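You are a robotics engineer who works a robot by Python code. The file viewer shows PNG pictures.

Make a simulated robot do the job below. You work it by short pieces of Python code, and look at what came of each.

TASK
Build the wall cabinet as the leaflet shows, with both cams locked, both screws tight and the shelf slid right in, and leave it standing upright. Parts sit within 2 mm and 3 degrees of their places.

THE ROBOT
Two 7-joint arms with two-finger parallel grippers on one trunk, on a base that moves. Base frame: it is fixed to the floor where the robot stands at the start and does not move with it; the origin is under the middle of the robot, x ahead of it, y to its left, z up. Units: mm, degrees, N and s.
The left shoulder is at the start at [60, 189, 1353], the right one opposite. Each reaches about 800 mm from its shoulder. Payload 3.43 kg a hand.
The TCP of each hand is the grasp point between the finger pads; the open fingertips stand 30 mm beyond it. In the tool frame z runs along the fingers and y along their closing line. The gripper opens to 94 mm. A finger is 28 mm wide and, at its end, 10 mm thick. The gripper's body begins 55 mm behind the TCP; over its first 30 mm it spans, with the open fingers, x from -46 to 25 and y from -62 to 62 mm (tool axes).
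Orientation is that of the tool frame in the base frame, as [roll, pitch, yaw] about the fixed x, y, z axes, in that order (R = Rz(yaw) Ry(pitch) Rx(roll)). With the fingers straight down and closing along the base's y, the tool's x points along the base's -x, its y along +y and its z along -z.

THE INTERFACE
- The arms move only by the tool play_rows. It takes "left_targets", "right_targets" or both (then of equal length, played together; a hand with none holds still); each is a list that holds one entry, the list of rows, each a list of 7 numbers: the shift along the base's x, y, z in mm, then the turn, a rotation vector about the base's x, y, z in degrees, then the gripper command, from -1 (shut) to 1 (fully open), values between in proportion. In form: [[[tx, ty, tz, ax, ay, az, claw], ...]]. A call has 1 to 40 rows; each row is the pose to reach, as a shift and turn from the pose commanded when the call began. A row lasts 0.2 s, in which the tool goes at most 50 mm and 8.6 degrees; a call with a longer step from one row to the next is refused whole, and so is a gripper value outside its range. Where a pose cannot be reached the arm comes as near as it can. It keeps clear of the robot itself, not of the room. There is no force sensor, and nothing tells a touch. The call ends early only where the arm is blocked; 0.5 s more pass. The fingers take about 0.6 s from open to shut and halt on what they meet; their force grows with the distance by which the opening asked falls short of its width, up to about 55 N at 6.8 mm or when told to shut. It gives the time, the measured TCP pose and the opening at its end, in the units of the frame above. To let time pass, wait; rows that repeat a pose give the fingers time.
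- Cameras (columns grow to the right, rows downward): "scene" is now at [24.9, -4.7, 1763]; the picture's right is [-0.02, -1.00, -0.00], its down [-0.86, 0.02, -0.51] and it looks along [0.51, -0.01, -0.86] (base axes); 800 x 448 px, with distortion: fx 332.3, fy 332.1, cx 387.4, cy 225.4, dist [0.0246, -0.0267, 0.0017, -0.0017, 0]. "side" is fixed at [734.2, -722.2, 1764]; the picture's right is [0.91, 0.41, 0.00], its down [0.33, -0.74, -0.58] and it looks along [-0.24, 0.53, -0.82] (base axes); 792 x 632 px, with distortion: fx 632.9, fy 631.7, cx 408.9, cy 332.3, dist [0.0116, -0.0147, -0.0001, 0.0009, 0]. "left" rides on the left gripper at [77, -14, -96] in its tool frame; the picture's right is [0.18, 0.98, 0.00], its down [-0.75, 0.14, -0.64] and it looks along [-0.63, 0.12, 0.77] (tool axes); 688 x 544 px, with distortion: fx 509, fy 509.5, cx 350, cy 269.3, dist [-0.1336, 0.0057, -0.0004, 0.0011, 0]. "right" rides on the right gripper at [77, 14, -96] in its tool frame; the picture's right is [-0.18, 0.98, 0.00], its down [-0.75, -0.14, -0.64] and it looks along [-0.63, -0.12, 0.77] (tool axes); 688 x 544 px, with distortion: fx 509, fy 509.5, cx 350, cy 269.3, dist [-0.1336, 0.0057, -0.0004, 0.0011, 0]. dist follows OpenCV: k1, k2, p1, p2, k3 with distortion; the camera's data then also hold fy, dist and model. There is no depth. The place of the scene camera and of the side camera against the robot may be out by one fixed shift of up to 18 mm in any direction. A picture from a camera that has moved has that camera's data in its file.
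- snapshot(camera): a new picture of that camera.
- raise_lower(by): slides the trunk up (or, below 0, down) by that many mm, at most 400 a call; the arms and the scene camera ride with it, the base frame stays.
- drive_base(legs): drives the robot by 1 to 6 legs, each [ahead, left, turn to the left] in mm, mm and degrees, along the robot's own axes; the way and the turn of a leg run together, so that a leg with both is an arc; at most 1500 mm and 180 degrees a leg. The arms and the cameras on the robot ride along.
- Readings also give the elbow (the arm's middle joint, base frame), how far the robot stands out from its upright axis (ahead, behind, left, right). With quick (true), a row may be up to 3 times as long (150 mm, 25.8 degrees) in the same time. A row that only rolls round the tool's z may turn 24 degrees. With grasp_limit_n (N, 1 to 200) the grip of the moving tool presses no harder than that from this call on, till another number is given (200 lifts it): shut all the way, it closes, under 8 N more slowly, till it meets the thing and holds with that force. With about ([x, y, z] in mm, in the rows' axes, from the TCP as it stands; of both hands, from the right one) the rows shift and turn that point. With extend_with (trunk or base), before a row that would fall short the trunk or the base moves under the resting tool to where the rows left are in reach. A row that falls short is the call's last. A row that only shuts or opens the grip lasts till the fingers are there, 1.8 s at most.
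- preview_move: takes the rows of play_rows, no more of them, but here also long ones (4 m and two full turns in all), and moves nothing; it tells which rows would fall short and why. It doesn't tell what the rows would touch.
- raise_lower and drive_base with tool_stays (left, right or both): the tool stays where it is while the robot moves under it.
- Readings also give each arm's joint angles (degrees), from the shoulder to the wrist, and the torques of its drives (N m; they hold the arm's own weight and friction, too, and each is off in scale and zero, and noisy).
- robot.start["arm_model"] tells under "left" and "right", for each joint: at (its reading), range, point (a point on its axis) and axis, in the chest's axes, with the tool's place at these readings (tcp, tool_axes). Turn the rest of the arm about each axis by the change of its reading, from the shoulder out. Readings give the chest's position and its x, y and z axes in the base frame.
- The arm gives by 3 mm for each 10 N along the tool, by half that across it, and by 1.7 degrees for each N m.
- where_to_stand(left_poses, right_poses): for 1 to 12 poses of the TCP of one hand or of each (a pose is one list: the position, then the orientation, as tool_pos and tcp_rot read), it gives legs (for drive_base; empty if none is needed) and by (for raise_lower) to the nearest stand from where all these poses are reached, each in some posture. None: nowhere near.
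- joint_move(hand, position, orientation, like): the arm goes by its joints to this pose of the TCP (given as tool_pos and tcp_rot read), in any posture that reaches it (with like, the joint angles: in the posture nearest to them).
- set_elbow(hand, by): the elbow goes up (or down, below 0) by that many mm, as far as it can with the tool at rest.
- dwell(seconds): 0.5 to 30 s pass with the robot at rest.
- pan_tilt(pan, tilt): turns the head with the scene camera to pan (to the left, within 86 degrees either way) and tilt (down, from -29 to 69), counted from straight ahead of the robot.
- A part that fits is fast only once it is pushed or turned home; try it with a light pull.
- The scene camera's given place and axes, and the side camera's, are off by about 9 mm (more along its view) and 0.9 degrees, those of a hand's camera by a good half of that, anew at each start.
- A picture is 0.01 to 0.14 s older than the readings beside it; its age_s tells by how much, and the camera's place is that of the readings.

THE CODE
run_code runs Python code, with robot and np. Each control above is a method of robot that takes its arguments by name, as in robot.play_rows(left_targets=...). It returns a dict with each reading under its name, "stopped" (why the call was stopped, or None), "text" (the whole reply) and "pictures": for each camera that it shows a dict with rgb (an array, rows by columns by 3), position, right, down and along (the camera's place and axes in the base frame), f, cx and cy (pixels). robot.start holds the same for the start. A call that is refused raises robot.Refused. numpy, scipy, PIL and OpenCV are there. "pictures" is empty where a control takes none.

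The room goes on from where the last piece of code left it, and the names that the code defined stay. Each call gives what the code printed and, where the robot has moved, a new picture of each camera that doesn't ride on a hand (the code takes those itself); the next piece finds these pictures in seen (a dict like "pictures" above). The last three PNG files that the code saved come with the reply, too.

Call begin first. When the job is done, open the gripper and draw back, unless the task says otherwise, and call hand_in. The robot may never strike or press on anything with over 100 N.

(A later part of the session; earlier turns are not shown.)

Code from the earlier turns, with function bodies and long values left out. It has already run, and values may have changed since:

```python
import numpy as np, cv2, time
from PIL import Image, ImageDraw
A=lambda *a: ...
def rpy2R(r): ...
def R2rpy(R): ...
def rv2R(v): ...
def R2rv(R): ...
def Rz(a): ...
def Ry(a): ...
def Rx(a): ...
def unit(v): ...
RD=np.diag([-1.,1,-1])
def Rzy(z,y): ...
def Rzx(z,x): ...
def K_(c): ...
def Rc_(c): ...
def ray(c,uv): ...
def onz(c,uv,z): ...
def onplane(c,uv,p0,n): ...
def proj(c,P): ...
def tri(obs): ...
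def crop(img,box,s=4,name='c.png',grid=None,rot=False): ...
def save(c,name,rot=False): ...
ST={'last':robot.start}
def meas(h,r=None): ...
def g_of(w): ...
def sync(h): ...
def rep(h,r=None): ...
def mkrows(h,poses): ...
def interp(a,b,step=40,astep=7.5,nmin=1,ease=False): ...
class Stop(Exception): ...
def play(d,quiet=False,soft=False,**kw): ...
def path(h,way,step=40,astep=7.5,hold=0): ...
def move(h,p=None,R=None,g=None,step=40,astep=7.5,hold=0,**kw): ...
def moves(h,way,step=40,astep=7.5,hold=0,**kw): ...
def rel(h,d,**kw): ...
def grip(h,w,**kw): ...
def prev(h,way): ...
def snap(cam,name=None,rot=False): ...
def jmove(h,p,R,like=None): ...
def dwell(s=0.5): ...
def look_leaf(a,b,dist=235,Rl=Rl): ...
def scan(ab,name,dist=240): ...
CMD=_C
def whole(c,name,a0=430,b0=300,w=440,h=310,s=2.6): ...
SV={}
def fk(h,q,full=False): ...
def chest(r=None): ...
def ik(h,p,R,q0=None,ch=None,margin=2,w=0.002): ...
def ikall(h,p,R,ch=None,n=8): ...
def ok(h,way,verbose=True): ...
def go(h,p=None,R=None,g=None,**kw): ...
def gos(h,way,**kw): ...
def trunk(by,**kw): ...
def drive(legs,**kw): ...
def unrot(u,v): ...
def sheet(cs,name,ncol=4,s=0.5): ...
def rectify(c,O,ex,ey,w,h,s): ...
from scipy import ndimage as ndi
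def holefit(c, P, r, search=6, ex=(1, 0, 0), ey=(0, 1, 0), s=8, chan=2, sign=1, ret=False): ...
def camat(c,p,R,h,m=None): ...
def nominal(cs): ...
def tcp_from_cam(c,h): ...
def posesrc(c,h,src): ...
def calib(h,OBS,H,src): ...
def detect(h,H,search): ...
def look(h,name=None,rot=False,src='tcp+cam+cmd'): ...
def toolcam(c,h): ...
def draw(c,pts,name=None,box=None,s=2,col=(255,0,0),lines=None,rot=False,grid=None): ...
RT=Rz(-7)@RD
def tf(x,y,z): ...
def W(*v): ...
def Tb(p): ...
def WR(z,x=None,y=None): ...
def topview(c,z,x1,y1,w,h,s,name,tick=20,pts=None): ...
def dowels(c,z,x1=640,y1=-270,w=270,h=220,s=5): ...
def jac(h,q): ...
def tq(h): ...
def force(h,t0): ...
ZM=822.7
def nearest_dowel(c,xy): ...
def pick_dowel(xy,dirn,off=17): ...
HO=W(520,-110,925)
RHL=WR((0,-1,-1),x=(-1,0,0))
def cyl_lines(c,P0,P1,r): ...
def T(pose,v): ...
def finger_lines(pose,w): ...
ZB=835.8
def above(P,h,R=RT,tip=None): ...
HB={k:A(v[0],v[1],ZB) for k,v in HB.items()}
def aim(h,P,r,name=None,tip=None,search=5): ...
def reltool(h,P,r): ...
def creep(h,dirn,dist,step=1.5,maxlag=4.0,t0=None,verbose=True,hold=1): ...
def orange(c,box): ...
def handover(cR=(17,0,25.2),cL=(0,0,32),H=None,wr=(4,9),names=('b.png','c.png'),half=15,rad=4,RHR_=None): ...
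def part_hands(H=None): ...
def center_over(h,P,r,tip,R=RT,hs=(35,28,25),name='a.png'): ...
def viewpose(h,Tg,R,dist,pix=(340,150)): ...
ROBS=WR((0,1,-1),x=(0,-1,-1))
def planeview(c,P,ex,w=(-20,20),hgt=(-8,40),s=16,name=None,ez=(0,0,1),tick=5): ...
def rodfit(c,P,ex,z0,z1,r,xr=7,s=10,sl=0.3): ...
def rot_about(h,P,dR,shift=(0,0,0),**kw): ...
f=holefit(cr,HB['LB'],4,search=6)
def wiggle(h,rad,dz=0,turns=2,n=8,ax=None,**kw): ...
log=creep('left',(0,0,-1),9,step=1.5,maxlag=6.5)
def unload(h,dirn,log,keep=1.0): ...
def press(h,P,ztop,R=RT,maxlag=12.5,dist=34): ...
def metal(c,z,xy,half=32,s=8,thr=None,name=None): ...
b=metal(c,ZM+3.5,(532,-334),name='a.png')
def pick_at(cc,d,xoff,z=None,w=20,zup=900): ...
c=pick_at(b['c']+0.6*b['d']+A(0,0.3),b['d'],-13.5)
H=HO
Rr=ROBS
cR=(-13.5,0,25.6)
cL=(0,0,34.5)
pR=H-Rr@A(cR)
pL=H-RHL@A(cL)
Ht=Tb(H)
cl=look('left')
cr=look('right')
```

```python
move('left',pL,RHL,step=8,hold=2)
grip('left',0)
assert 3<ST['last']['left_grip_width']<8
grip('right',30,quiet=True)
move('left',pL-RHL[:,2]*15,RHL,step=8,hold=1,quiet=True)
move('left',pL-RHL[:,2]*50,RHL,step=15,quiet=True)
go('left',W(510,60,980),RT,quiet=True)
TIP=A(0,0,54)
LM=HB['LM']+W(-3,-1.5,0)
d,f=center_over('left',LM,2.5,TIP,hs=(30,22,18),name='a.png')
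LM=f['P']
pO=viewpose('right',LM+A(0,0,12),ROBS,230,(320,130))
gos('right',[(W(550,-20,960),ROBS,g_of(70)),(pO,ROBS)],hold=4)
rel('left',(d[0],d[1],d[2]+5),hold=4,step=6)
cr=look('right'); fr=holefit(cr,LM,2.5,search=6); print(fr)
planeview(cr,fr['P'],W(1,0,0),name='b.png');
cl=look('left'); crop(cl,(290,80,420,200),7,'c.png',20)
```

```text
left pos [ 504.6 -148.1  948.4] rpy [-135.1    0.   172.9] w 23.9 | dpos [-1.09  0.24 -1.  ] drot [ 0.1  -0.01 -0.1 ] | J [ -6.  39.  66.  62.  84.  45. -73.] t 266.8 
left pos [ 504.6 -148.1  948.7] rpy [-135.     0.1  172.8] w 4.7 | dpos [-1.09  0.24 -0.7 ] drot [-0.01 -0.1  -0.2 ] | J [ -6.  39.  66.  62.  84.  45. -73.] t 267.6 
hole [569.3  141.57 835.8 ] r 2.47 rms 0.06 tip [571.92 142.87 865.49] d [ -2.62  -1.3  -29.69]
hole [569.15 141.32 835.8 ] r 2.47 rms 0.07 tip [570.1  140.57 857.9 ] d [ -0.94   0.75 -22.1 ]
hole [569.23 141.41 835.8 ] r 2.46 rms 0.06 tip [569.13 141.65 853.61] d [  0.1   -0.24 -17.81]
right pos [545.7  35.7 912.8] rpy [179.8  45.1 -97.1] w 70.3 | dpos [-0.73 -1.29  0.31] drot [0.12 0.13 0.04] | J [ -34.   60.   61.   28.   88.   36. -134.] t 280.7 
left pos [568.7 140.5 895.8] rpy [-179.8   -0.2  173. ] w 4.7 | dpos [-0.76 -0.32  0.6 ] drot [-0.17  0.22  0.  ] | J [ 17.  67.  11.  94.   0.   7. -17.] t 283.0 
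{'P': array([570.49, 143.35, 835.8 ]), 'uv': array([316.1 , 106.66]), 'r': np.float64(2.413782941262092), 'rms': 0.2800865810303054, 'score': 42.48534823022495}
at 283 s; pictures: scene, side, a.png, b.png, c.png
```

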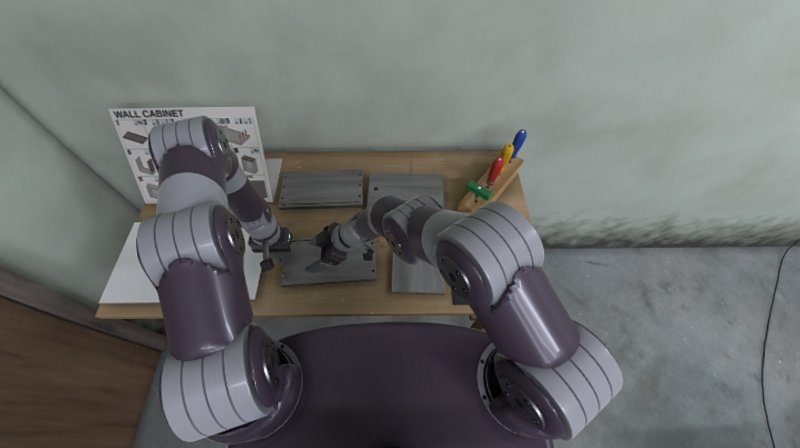

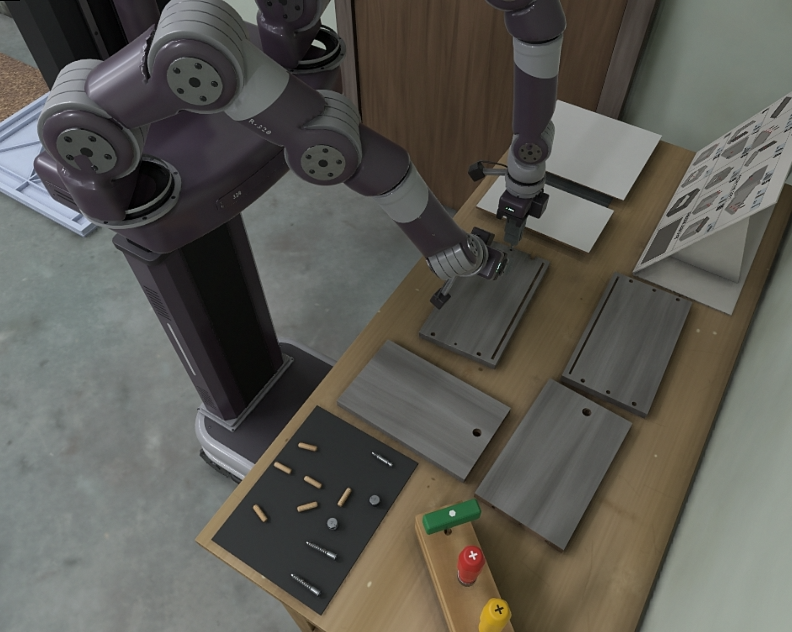

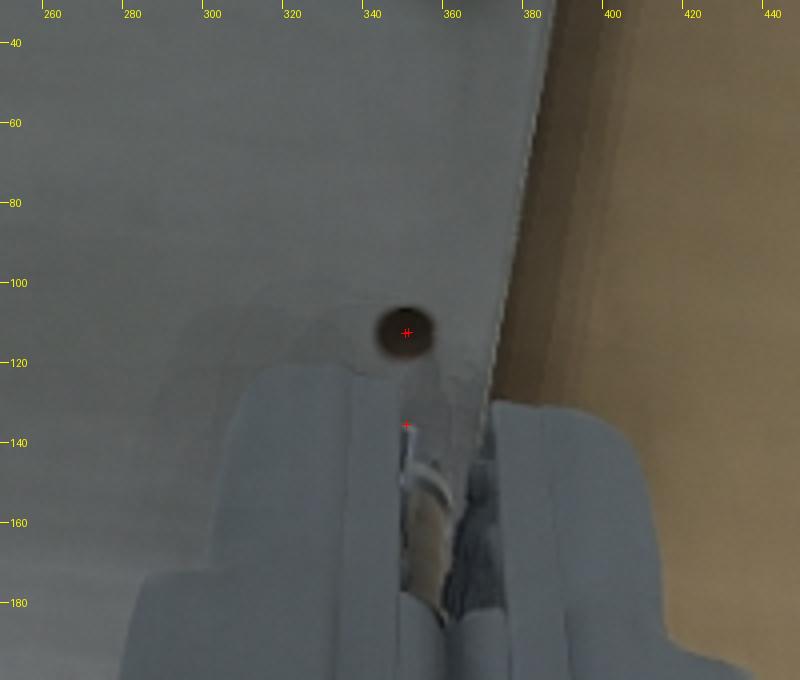

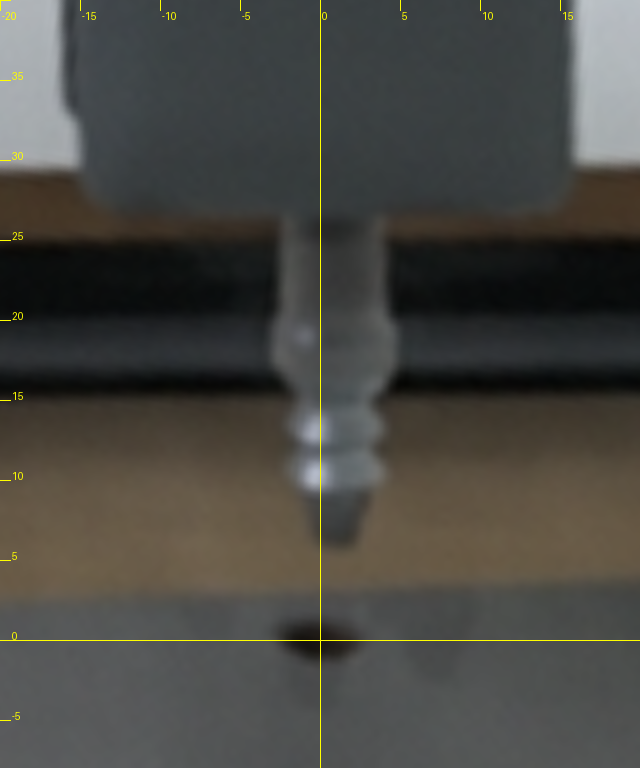

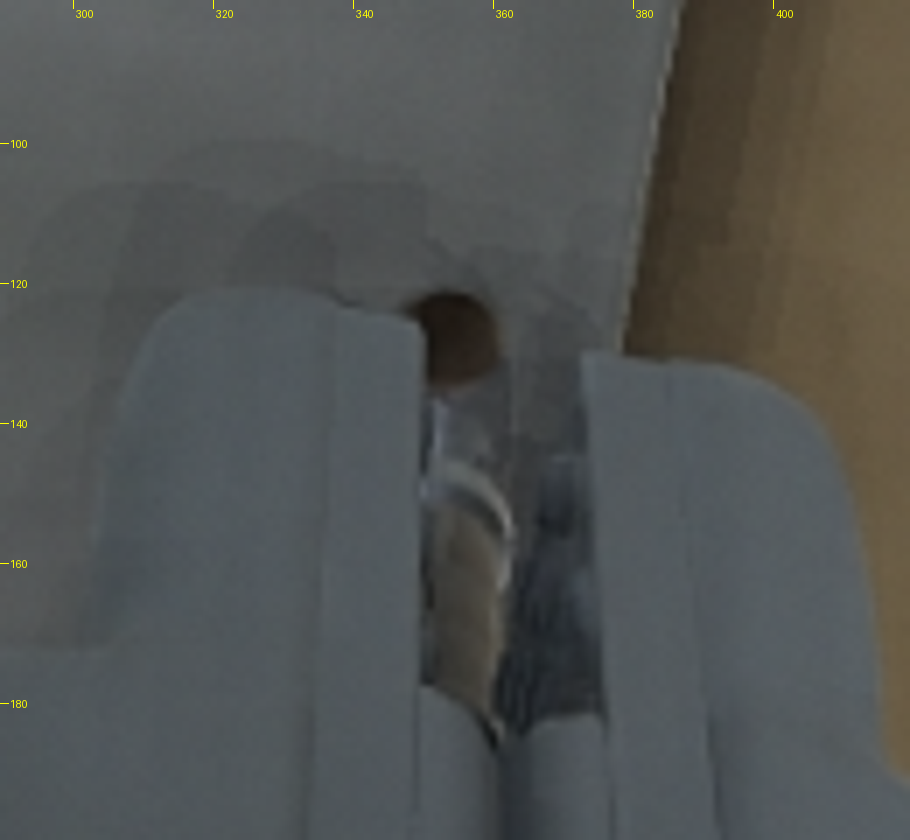

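```python
rel('left',W(-1.0,0.4,-3),hold=4)
cr=look('right'); planeview(cr,fr['P'],W(1,0,0),name='a.png');
log=creep('left',(0,0,-1),15,step=1.5,maxlag=3.5)
cr=look('right'); planeview(cr,fr['P'],W(1,0,0),name='b.png');
cl=look('left'); crop(cl,(290,80,420,200),7,'c.png',20)
```

```text
left pos [568.2 141.5 894.1] rpy [-179.8   -0.2  173.1] w 4.7 | dpos [-0.32  0.16  1.9 ] drot [-0.17  0.22  0.1 ] | J [ 17.  68.  12.  94.   0.   7. -17.] t 284.1 
1.5 lag 0.5 e [-0.27  1.81  0.48] F [ 0. -0. -1.] p [569.  142.8 891.8] w 4.7
3.0 lag 0.5 e [-0.58  0.57  0.53] F [-0.  1. -0.] p [568.2 142.4 890.1] w 4.7
4.5 lag 0.9 e [-0.33  0.74  0.93] F [-0.  0.  1.] p [568.  142.3 888.5] w 4.7
6.0 lag 1.5 e [-1.21  0.6   1.47] F [ 1.  0. -1.] p [567.6 141.6 888.1] w 4.7
7.5 lag 2.6 e [-1.1   0.46  2.55] F [-0. -0.  8.] p [566.9 141.3 887.6] w 4.7
9.0 lag 4.0 e [-1.04  0.38  3.97] F [-2.  0. 15.] p [567.  141.2 887.5] w 4.7
at 287 s; pictures: scene, side, a.png, b.png, c.png
```

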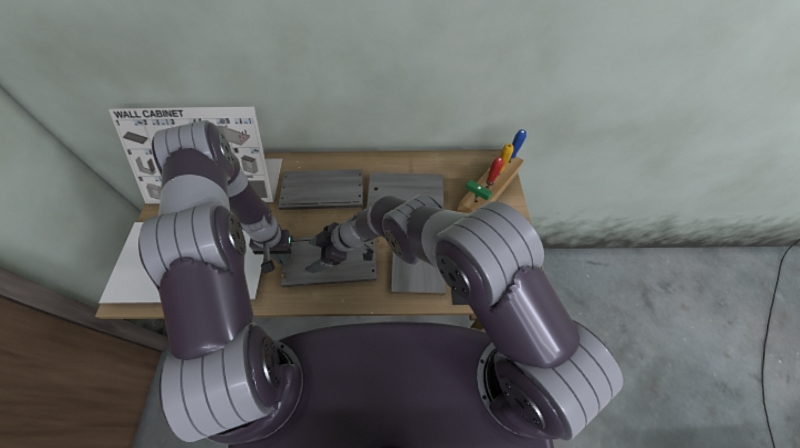

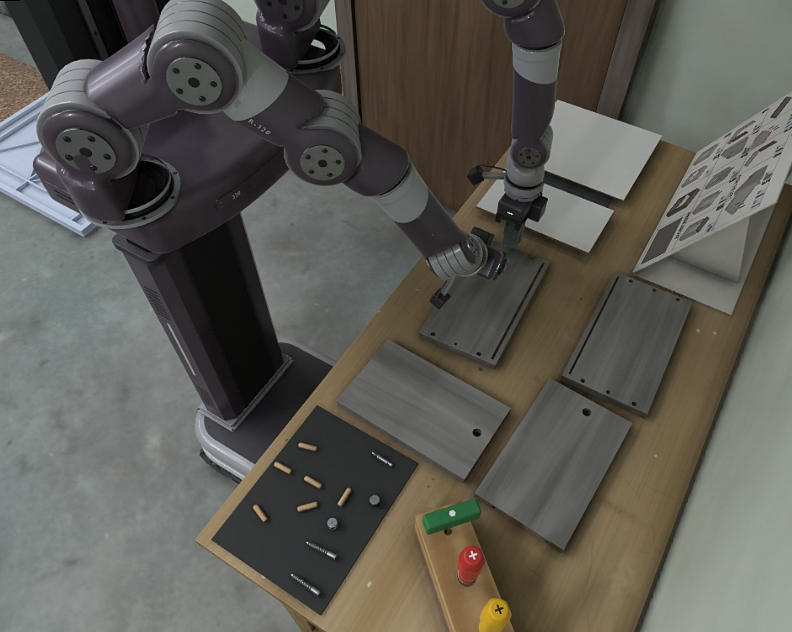

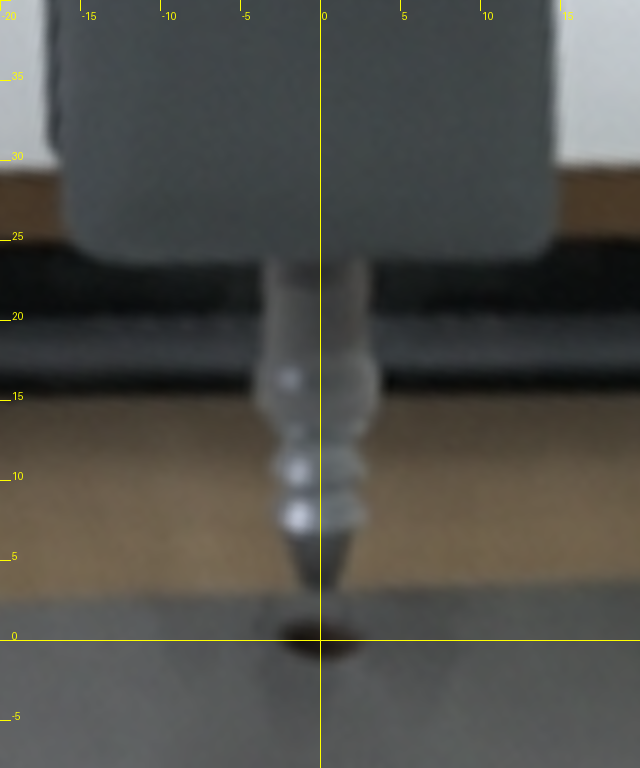

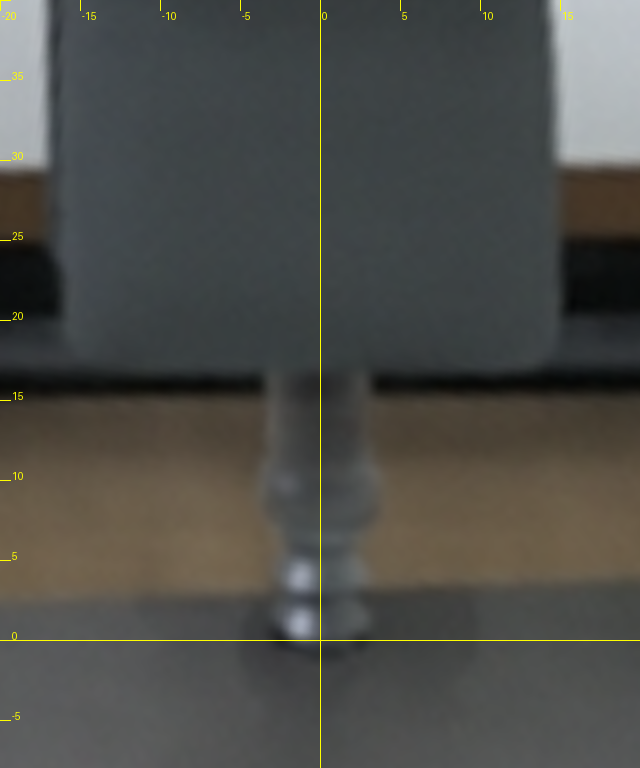

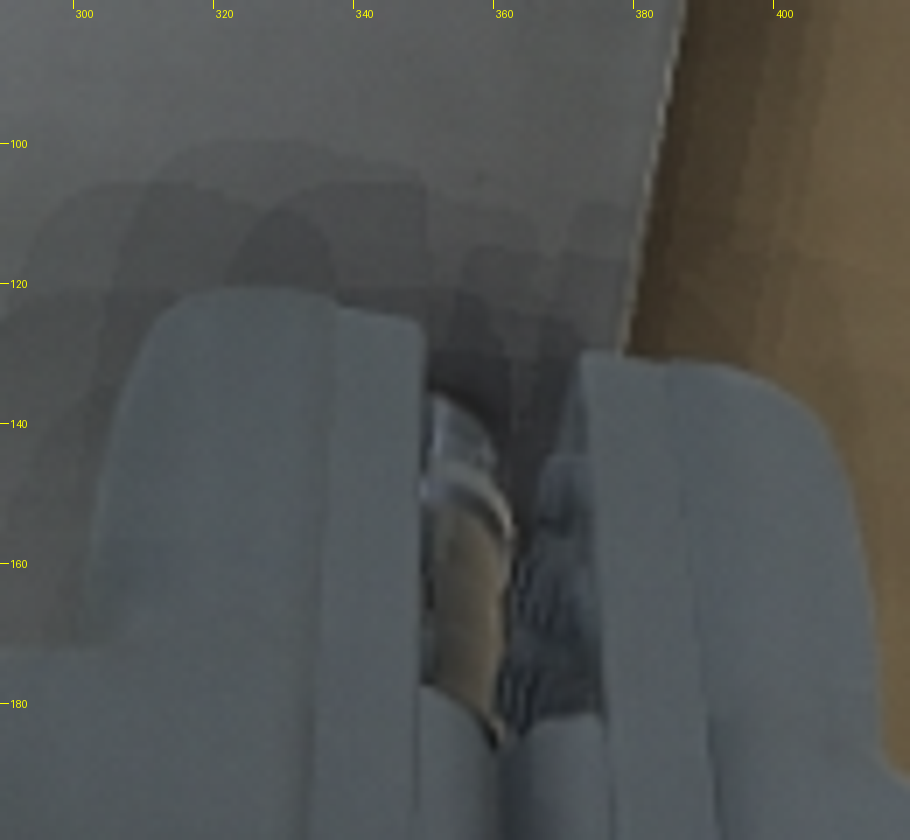

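```python
def roll(h,ang,dz=0,astep=15,hold=1,axis=None,center=None,**kw):
    # roll about tool z (positive = clockwise seen along the tool), advancing dz along tool z
    p,R,g=CMD[h]; n=int(np.ceil(abs(ang)/astep)); z=R[:,2] if axis is None else unit(axis); c0=p if center is None else A(center)
    ps=[(c0+rv2R(z*ang*i/n)@(p-c0)+z*dz*i/n,rv2R(z*ang*i/n)@R,g) for i in range(1,n+1)]
    m=max(1,int(170//(abs(ang)/n))); r=None
    for i in range(0,n,m):
        last=i+m>=n
        r=play({h:ps[i:i+m]+([ps[-1]]*hold if last else [])},**({**kw} if last else {**kw,'quiet':True}))
    return r
rel('left',(0,0,0.8),quiet=True)
for i in range(3):
    roll('left',47,dz=0.3,astep=8); print(tq('left'))
cr=look('right'); planeview(cr,fr['P'],W(1,0,0),name='b.png');
```

```text
left pos [568.8 142.8 885.4] rpy [179.8   0.1 126.2] w 4.8 | dpos [0.28 1.46 1.7 ] drot [ 0.04 -0.22  0.2 ] | J [ 18.  68.  13.  92.  -0.   7. -64.] t 289.0 
[ -1.07 -17.43  -7.52  -1.17  -0.18   0.22  -0.14]
left pos [569.3 141.8 886.3] rpy [180.   -0.1  79.1] w 4.8 | dpos [0.78 0.46 2.9 ] drot [ 0.1  -0.02  0.1 ] | J [  17.   68.   14.   92.   -0.    7. -111.] t 290.6 
[ -0.62 -17.4   -8.05  -1.2   -0.45   0.49  -0.04]
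left pos [569.7 142.  885.1] rpy [-179.9    0.4   32.2] w 4.8 | dpos [1.18 0.66 2.  ] drot [-0.13  0.39  0.2 ] | J [  17.   68.   14.   91.   -0.    8. -158.] t 292.1 
[ -0.83 -19.18  -9.3   -1.6   -0.08   0.19  -0.15]
at 292 s; pictures: scene, side, b.png
```

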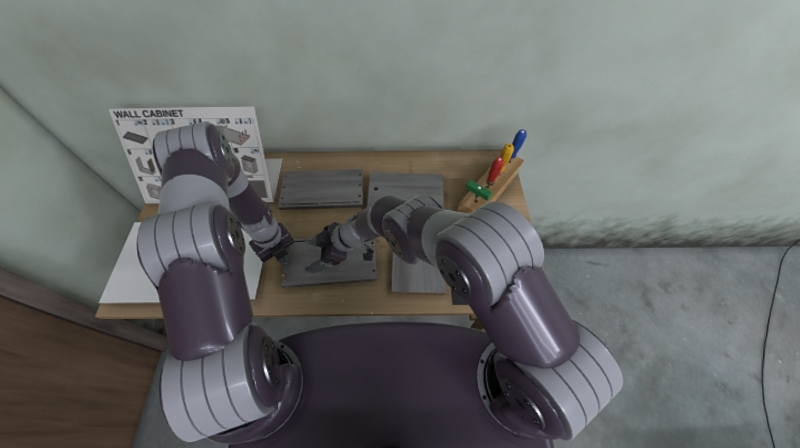

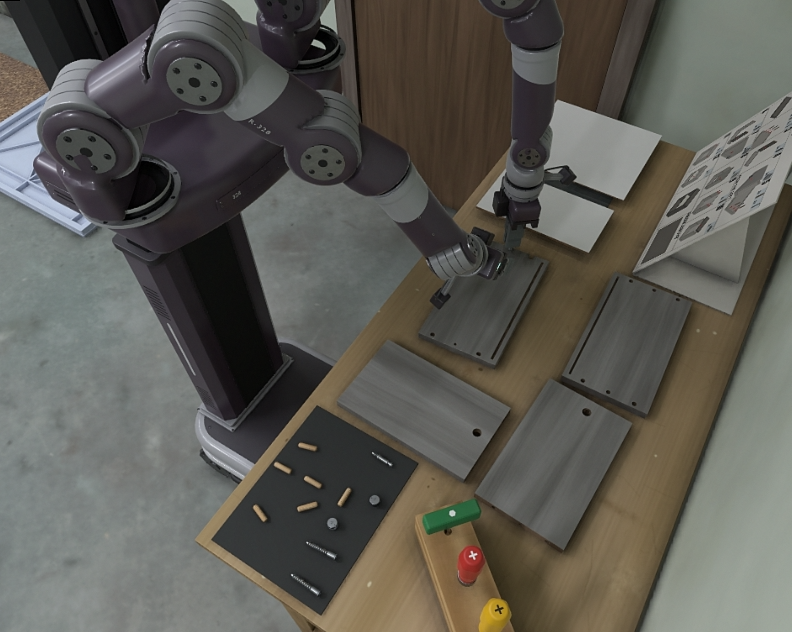

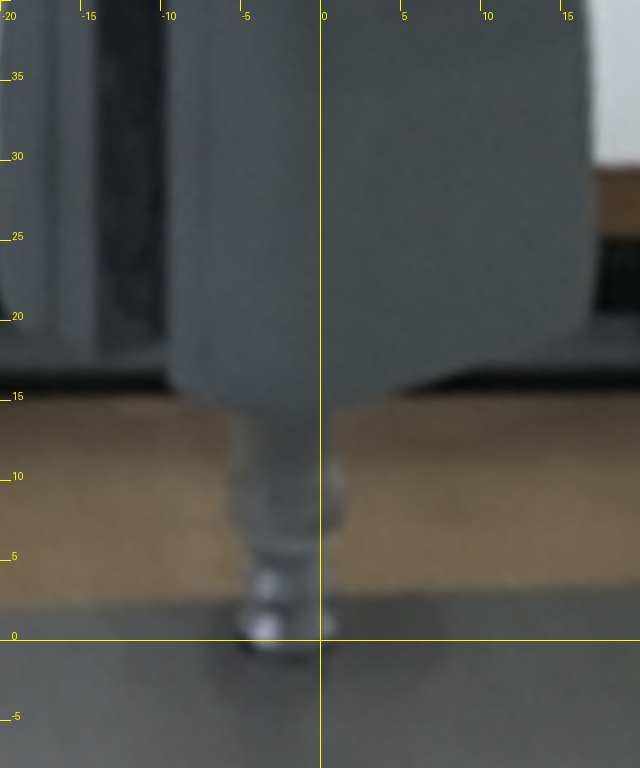

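```python
planeview(cr,fr['P'],W(1,0,0),w=(-55,55),hgt=(-10,40),s=10,name='a.png');
rel('left',(0,0,5),hold=3,step=2); print(tq('left'))
cr=look('right'); planeview(cr,fr['P'],W(1,0,0),w=(-55,55),hgt=(-10,40),s=10,name='b.png');
cl=look('left'); crop(cl,(250,40,450,220),5,'c.png',20)
rel('left',(0,0,-4),hold=1,step=2)
```

```text
left pos [569.1 142.1 888.3] rpy [-179.9    0.4   32.2] w 4.8 | dpos [0.58 0.76 0.2 ] drot [-0.13  0.39  0.2 ] | J [  17.   67.   14.   91.   -0.    8. -158.] t 293.3 
[ -0.63 -22.84 -11.58  -1.94  -0.12   0.22  -0.13]
left pos [567.  142.  885.5] rpy [-179.9    0.3   32.1] w 4.8 | dpos [-1.52  0.66  1.4 ] drot [-0.07  0.31  0.1 ] | J [  18.   68.   14.   91.   -0.    8. -158.] t 294.2
at 294 s; pictures: scene, side, a.png, b.png, c.png
```

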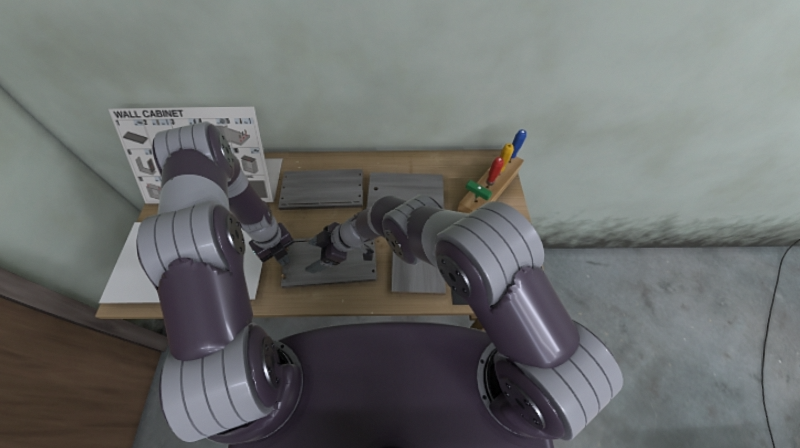

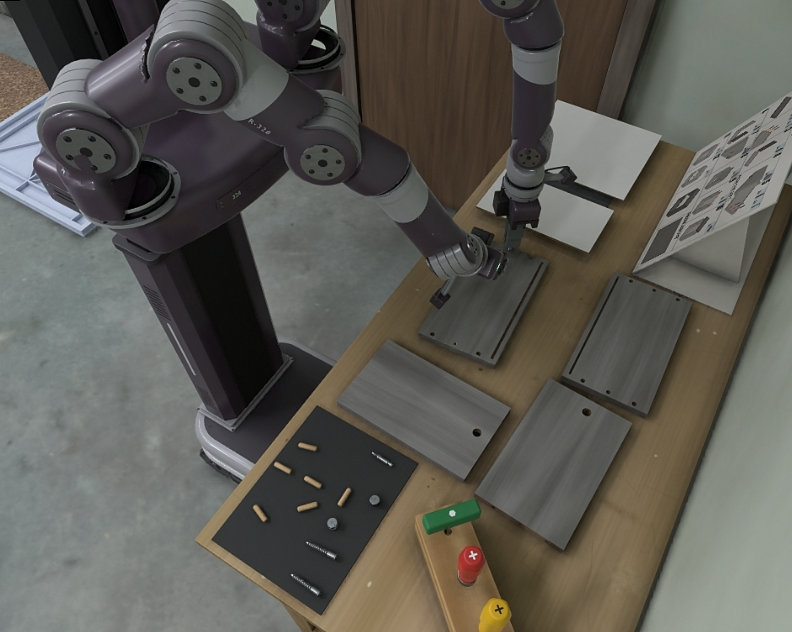

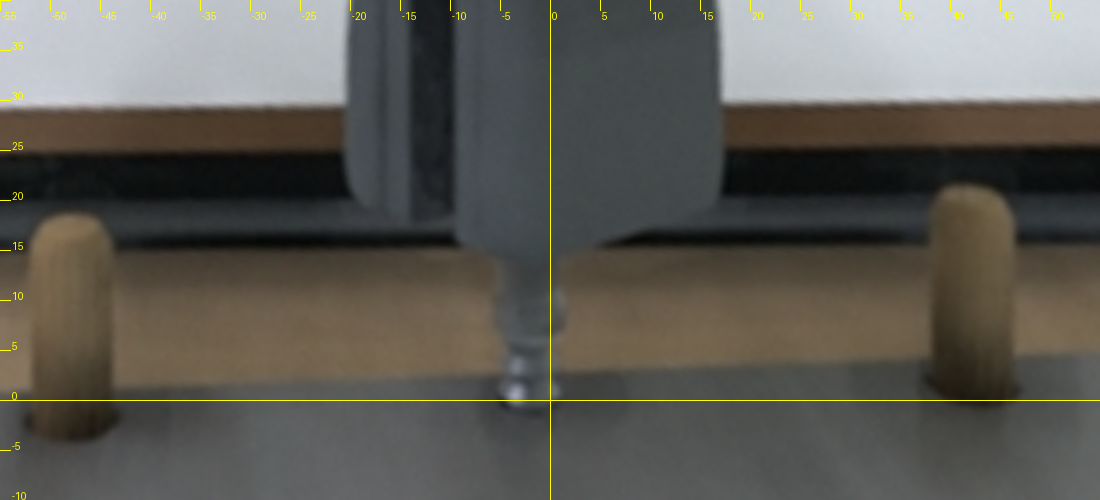

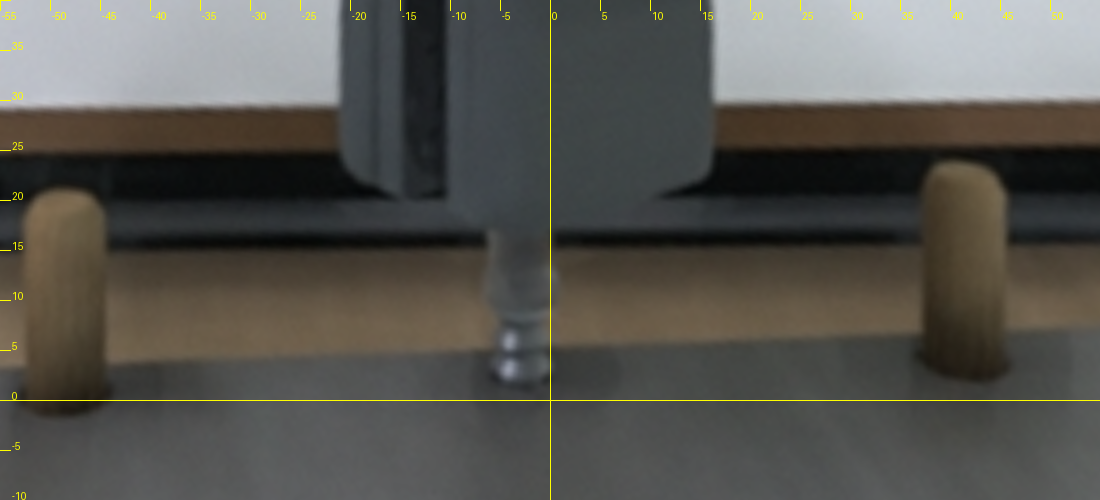

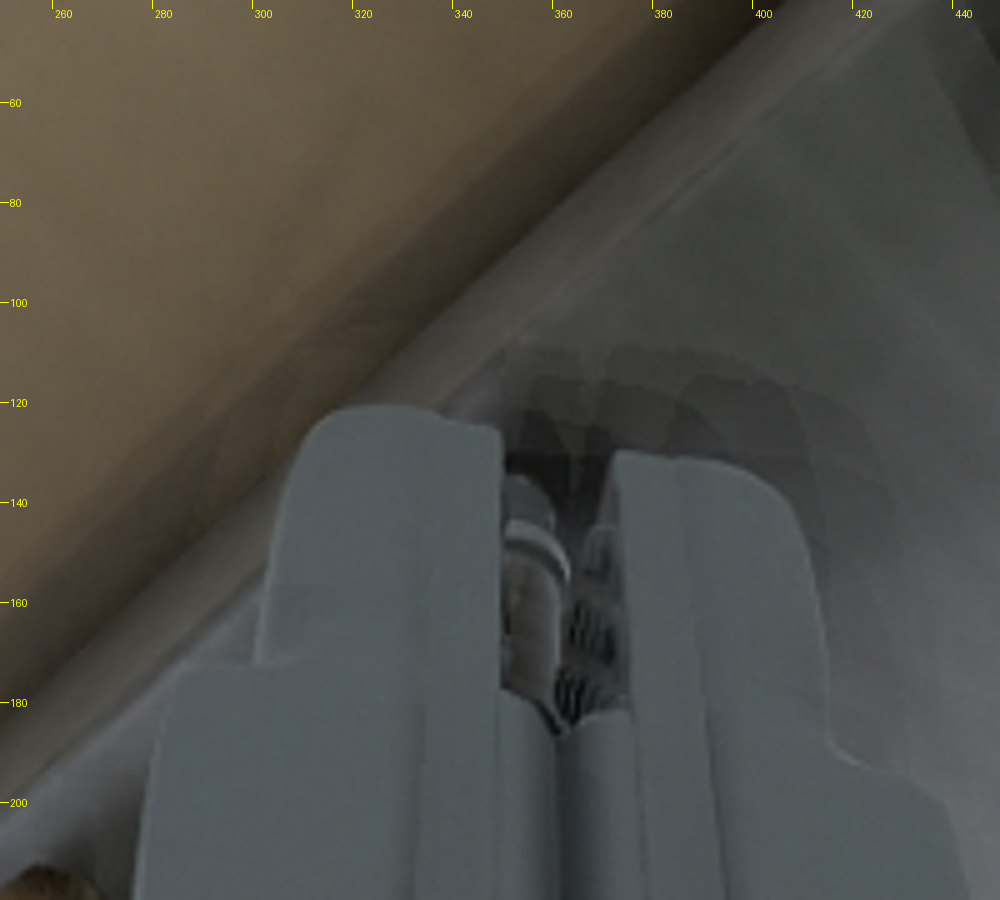

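```python
def hold_pose(Pt,R): # TCP such that the lowest fingertip edge is at Pt
    lows=[R@A(sx*14,0,30) for sx in(1,-1)]; lo=min(lows,key=lambda v:v[2]); return A(Pt)-lo
LMt=Tb(LM)
ph=hold_pose(W(LMt[0],LMt[1]-135,ZB+6),ROBS)
gos('right',[(ph+A(0,0,25),ROBS),(ph,ROBS)],step=15,hold=3)
log=creep('right',(0,0,-1),12,step=2,maxlag=2.2)
def stroke(h,back,fwd,w=20,press=2.0,pitch=2.5,limit=None):
    grip(h,w,quiet=True)
    roll(h,-back,astep=22,quiet=True,hold=2)
    grip(h,0,quiet=True)
    rel(h,CMD[h][1][:,2]*press,quiet=True)
    n=int(np.ceil(fwd/80))
    for i in range(n):
        roll(h,fwd/n,dz=pitch*fwd/n/360,astep=12,quiet=True,hold=0)
        p,R=meas(h); print('  z',p[2],'e',p-CMD[h][0],'drot',R2rv(R@CMD[h][1].T),'t7',tq(h)[6],'j7',ST['last'][h+'_joint angles'][6],'w',ST['last'][h+'_grip_width'])
    rel(h,-CMD[h][1][:,2]*press,quiet=True)
rel('left',(0,0,1.5),quiet=True)
stroke('left',320,320)
cr=look('right'); planeview(cr,LM,W(1,0,0),w=(-55,55),hgt=(-10,40),s=10,name='b.png');
```

```text
right pos [551.9  -4.4 872.4] rpy [179.8  45.1 -97.1] w 70.3 | dpos [ 0.5  -0.59 -0.51] drot [0.12 0.13 0.04] | J [ -29.   69.   59.   24.   87.   38. -138.] t 295.8 
2.0 lag 0.7 e [ 1.61 -0.91  0.67] F [-1. -1.  1.] p [552.8  -4.  872.8] w 70.3
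4.0 lag 0.4 e [ 0.04 -0.64  0.44] F [-0. -1.  0.] p [551.4  -3.4 869.1] w 70.3
6.0 lag -0.3 e [ 0.39 -0.78 -0.25] F [-1. -0.  2.] p [551.2  -4.4 866.4] w 70.3
8.0 lag 1.3 e [ 0.04 -0.52  1.27] F [-2. -1.  5.] p [551.2  -4.6 866.2] w 70.0
10.0 lag 3.4 e [ 0.3  -0.92  3.41] F [-3.  0. 10.] p [551.2  -4.7 866.1] w 69.9
  z 884.9 e [-1.12 -0.64  1.85] drot [-0.   0.1  0.3] t7 -0.18 j7 81.4 w 4.3
  z 886.5 e [-0.12  1.06  4.01] drot [-0.1  -0.02  0.2 ] t7 -0.15 j7 1.5 w 4.3
  z 883.8 e [-0.92  0.16  1.87] drot [-0.21  0.24 -0.  ] t7 -0.09 j7 -79.4 w 4.4
  z 883.9 e [-1.32 -0.84  2.52] drot [0.23 0.38 0.1 ] t7 -0.15 j7 -156.0 w 4.4
at 313 s; pictures: scene, side, b.png
```

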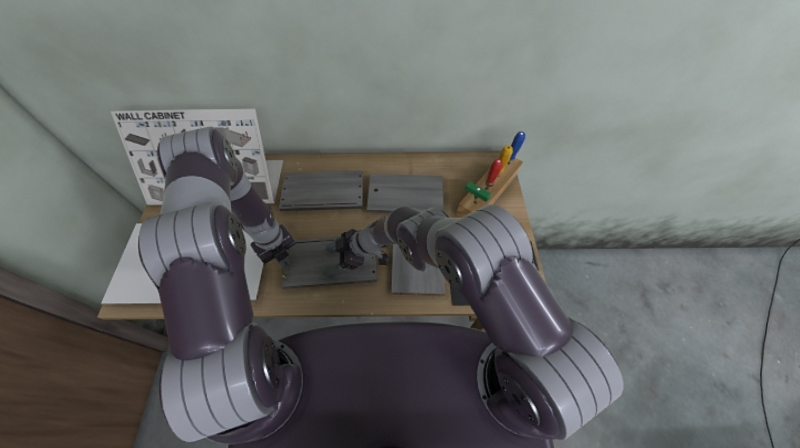

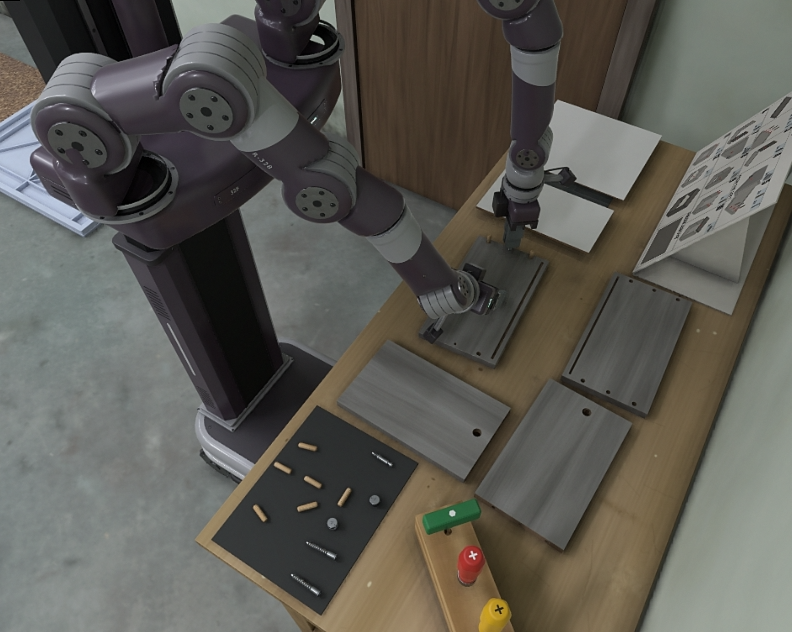

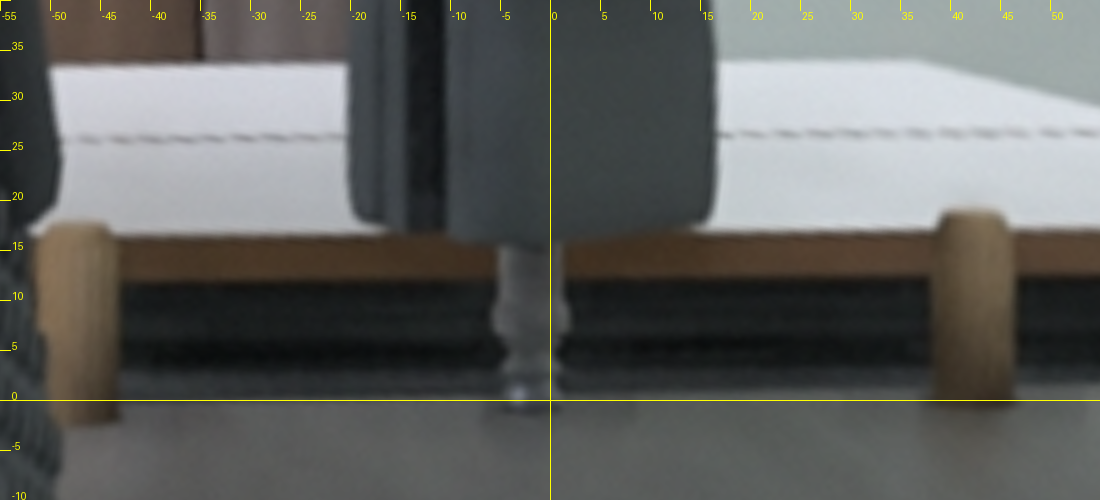

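```python
def boltview(name=None):
    cr=look('right'); return planeview(cr,LM,W(1,0,0),w=(-14,10),hgt=(-6,30),s=16,name=name)
grip('left',24,quiet=True); dwell(0.5)
v0=boltview(); h0=look('left')
roll('left',-320,astep=22,quiet=True,hold=3); h1=look('left')
grip('left',0,quiet=True); rel('left',(0,0,-3),quiet=True)
print('t7 free',tq('left')[6])
for i in range(4):
    roll('left',80,dz=0.5,astep=8,quiet=True,hold=0); print(meas('left')[0][2],tq('left'))
rel('left',(0,0,3),quiet=True)
grip('left',24,quiet=True); dwell(0.5)
v1=boltview(); h2=look('left')
Image.fromarray(np.hstack([v0,v1])).save('a.png')
sheet([x['rgb'][110:230,300:410] for x in (h0,h1,h2)],'b.png',3,4)
```

```text
t7 free -0.09
883.3 [ -1.67 -19.08 -10.77  -2.62  -0.41  -0.45   0.03]
883.0 [ -1.75 -19.26  -9.82  -2.28  -0.03  -0.06  -0.13]
881.6 [ -0.26 -19.92 -10.17  -2.49  -0.11  -0.2   -0.11]
880.7 [ -1.41 -19.06  -9.25  -2.26   0.06  -0.25  -0.14]
at 332 s; pictures: scene, side, a.png, b.png
```

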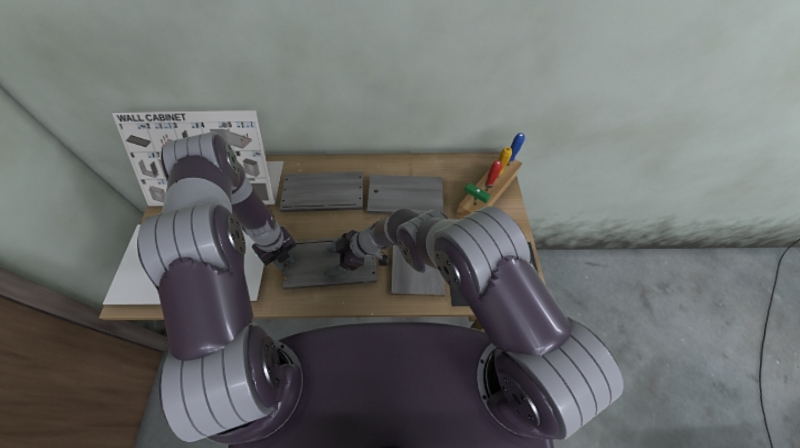

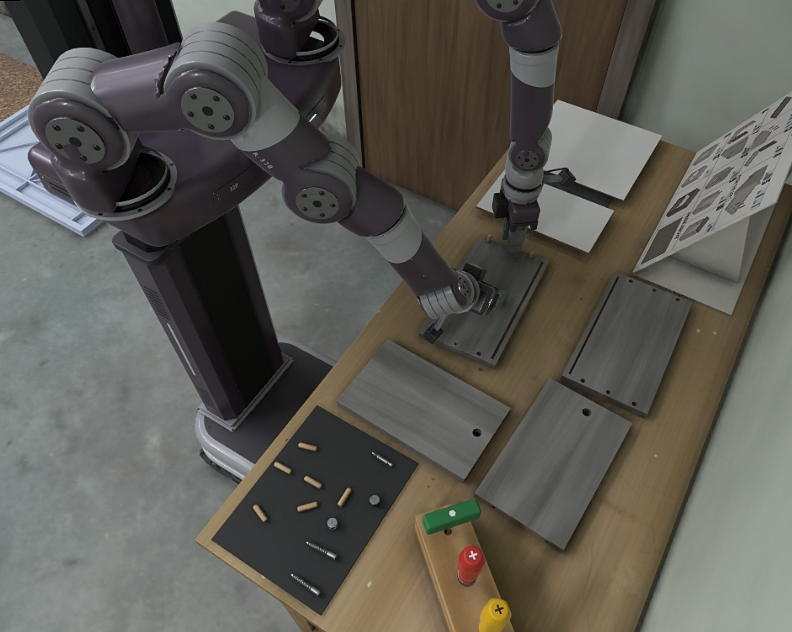

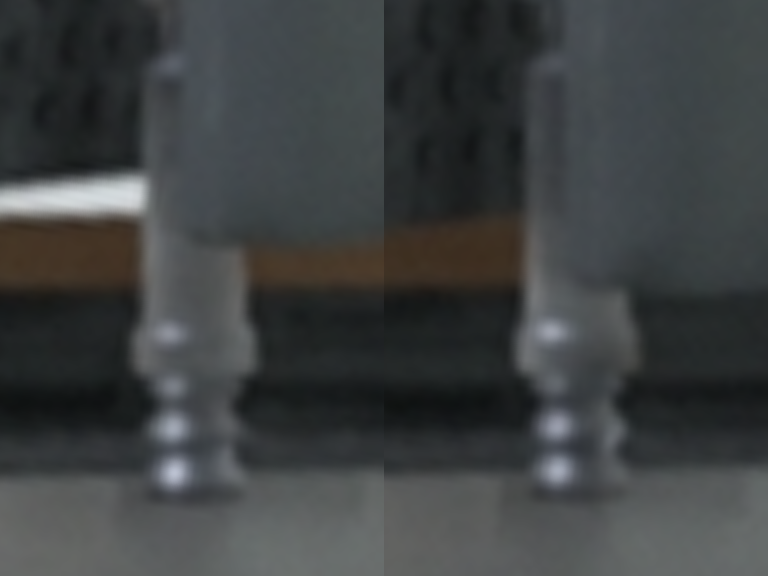

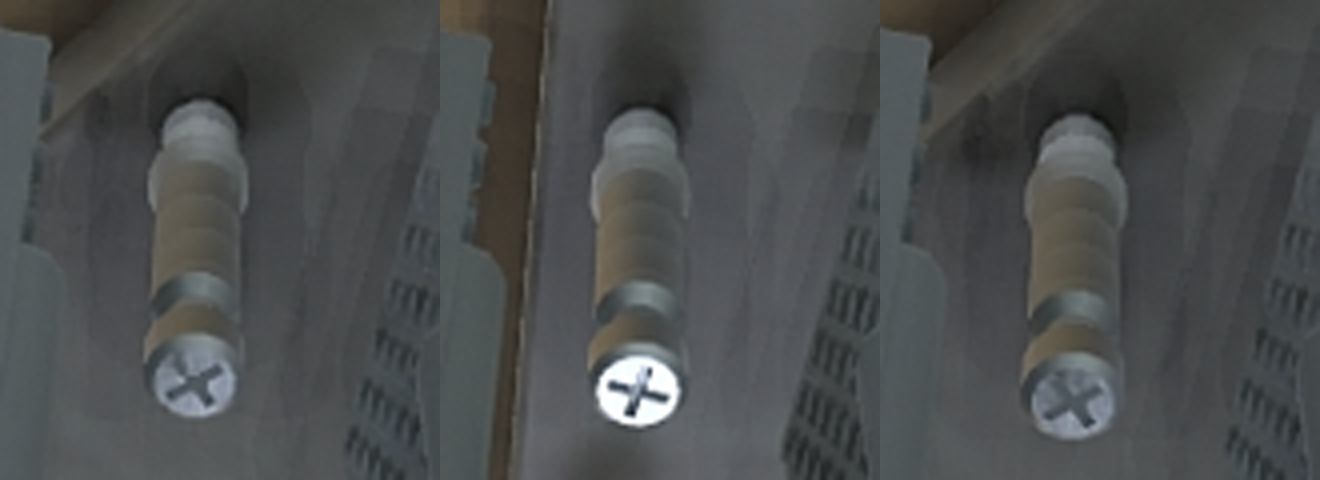

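```python
rel('left',(0,0,45),step=10,quiet=True)
roll('left',-141,astep=22,quiet=True)
go('left',W(500,190,1000),RT)
rel('right',(0,0,50),step=10,quiet=True)
gos('right',[(W(550,-150,980),ROBS),(W(540,-270,1000),WR((0,0,-1),x=(0,-1,0)),1.0),(W(560,-330,1050),RT)],quiet=True)
go('right',W(620,-370,1060),RT@Ry(15).T if False else Rz(-25)@Ry(-15)@RD,hold=3)
c=look('right','a.png',True); SV['t1']=c
go('right',W(600,-470,1020),Rz(10)@Ry(-20)@RD,hold=3)
c=look('right','b.png',True); SV['t2']=c
crop(seen['scene'],(440,110,560,240),7,'c.png',20)
```

```text
left pos [ 519.1  127.2 1000.7] rpy [180.    0.1 172.9] w 24.2 | dpos [-0.33 -0.45  0.7 ] drot [-0.01 -0.1  -0.1 ] | J [ 17.  44.  23. 108.   0.   5. -17.] t 336.8 
right pos [ 570.5 -443.9 1060.2] rpy [-179.9   15.   155.3] w 94.1 | dpos [ 0.21 -1.1   0.2 ] drot [-0.09  0.04  0.27] | J [11. 20. 60. 68. -6. 17. 13.] t 345.5 
right pos [ 537.8 -539.9 1019.5] rpy [ 179.9   20.3 -170.3] w 94.1 | dpos [-0.45 -0.28 -0.5 ] drot [ 0.14 -0.28 -0.27] | J [ 31.  24.  76.  44.  35.  27. -79.] t 347.2
at 347 s; pictures: scene, side, a.png, b.png, c.png
```

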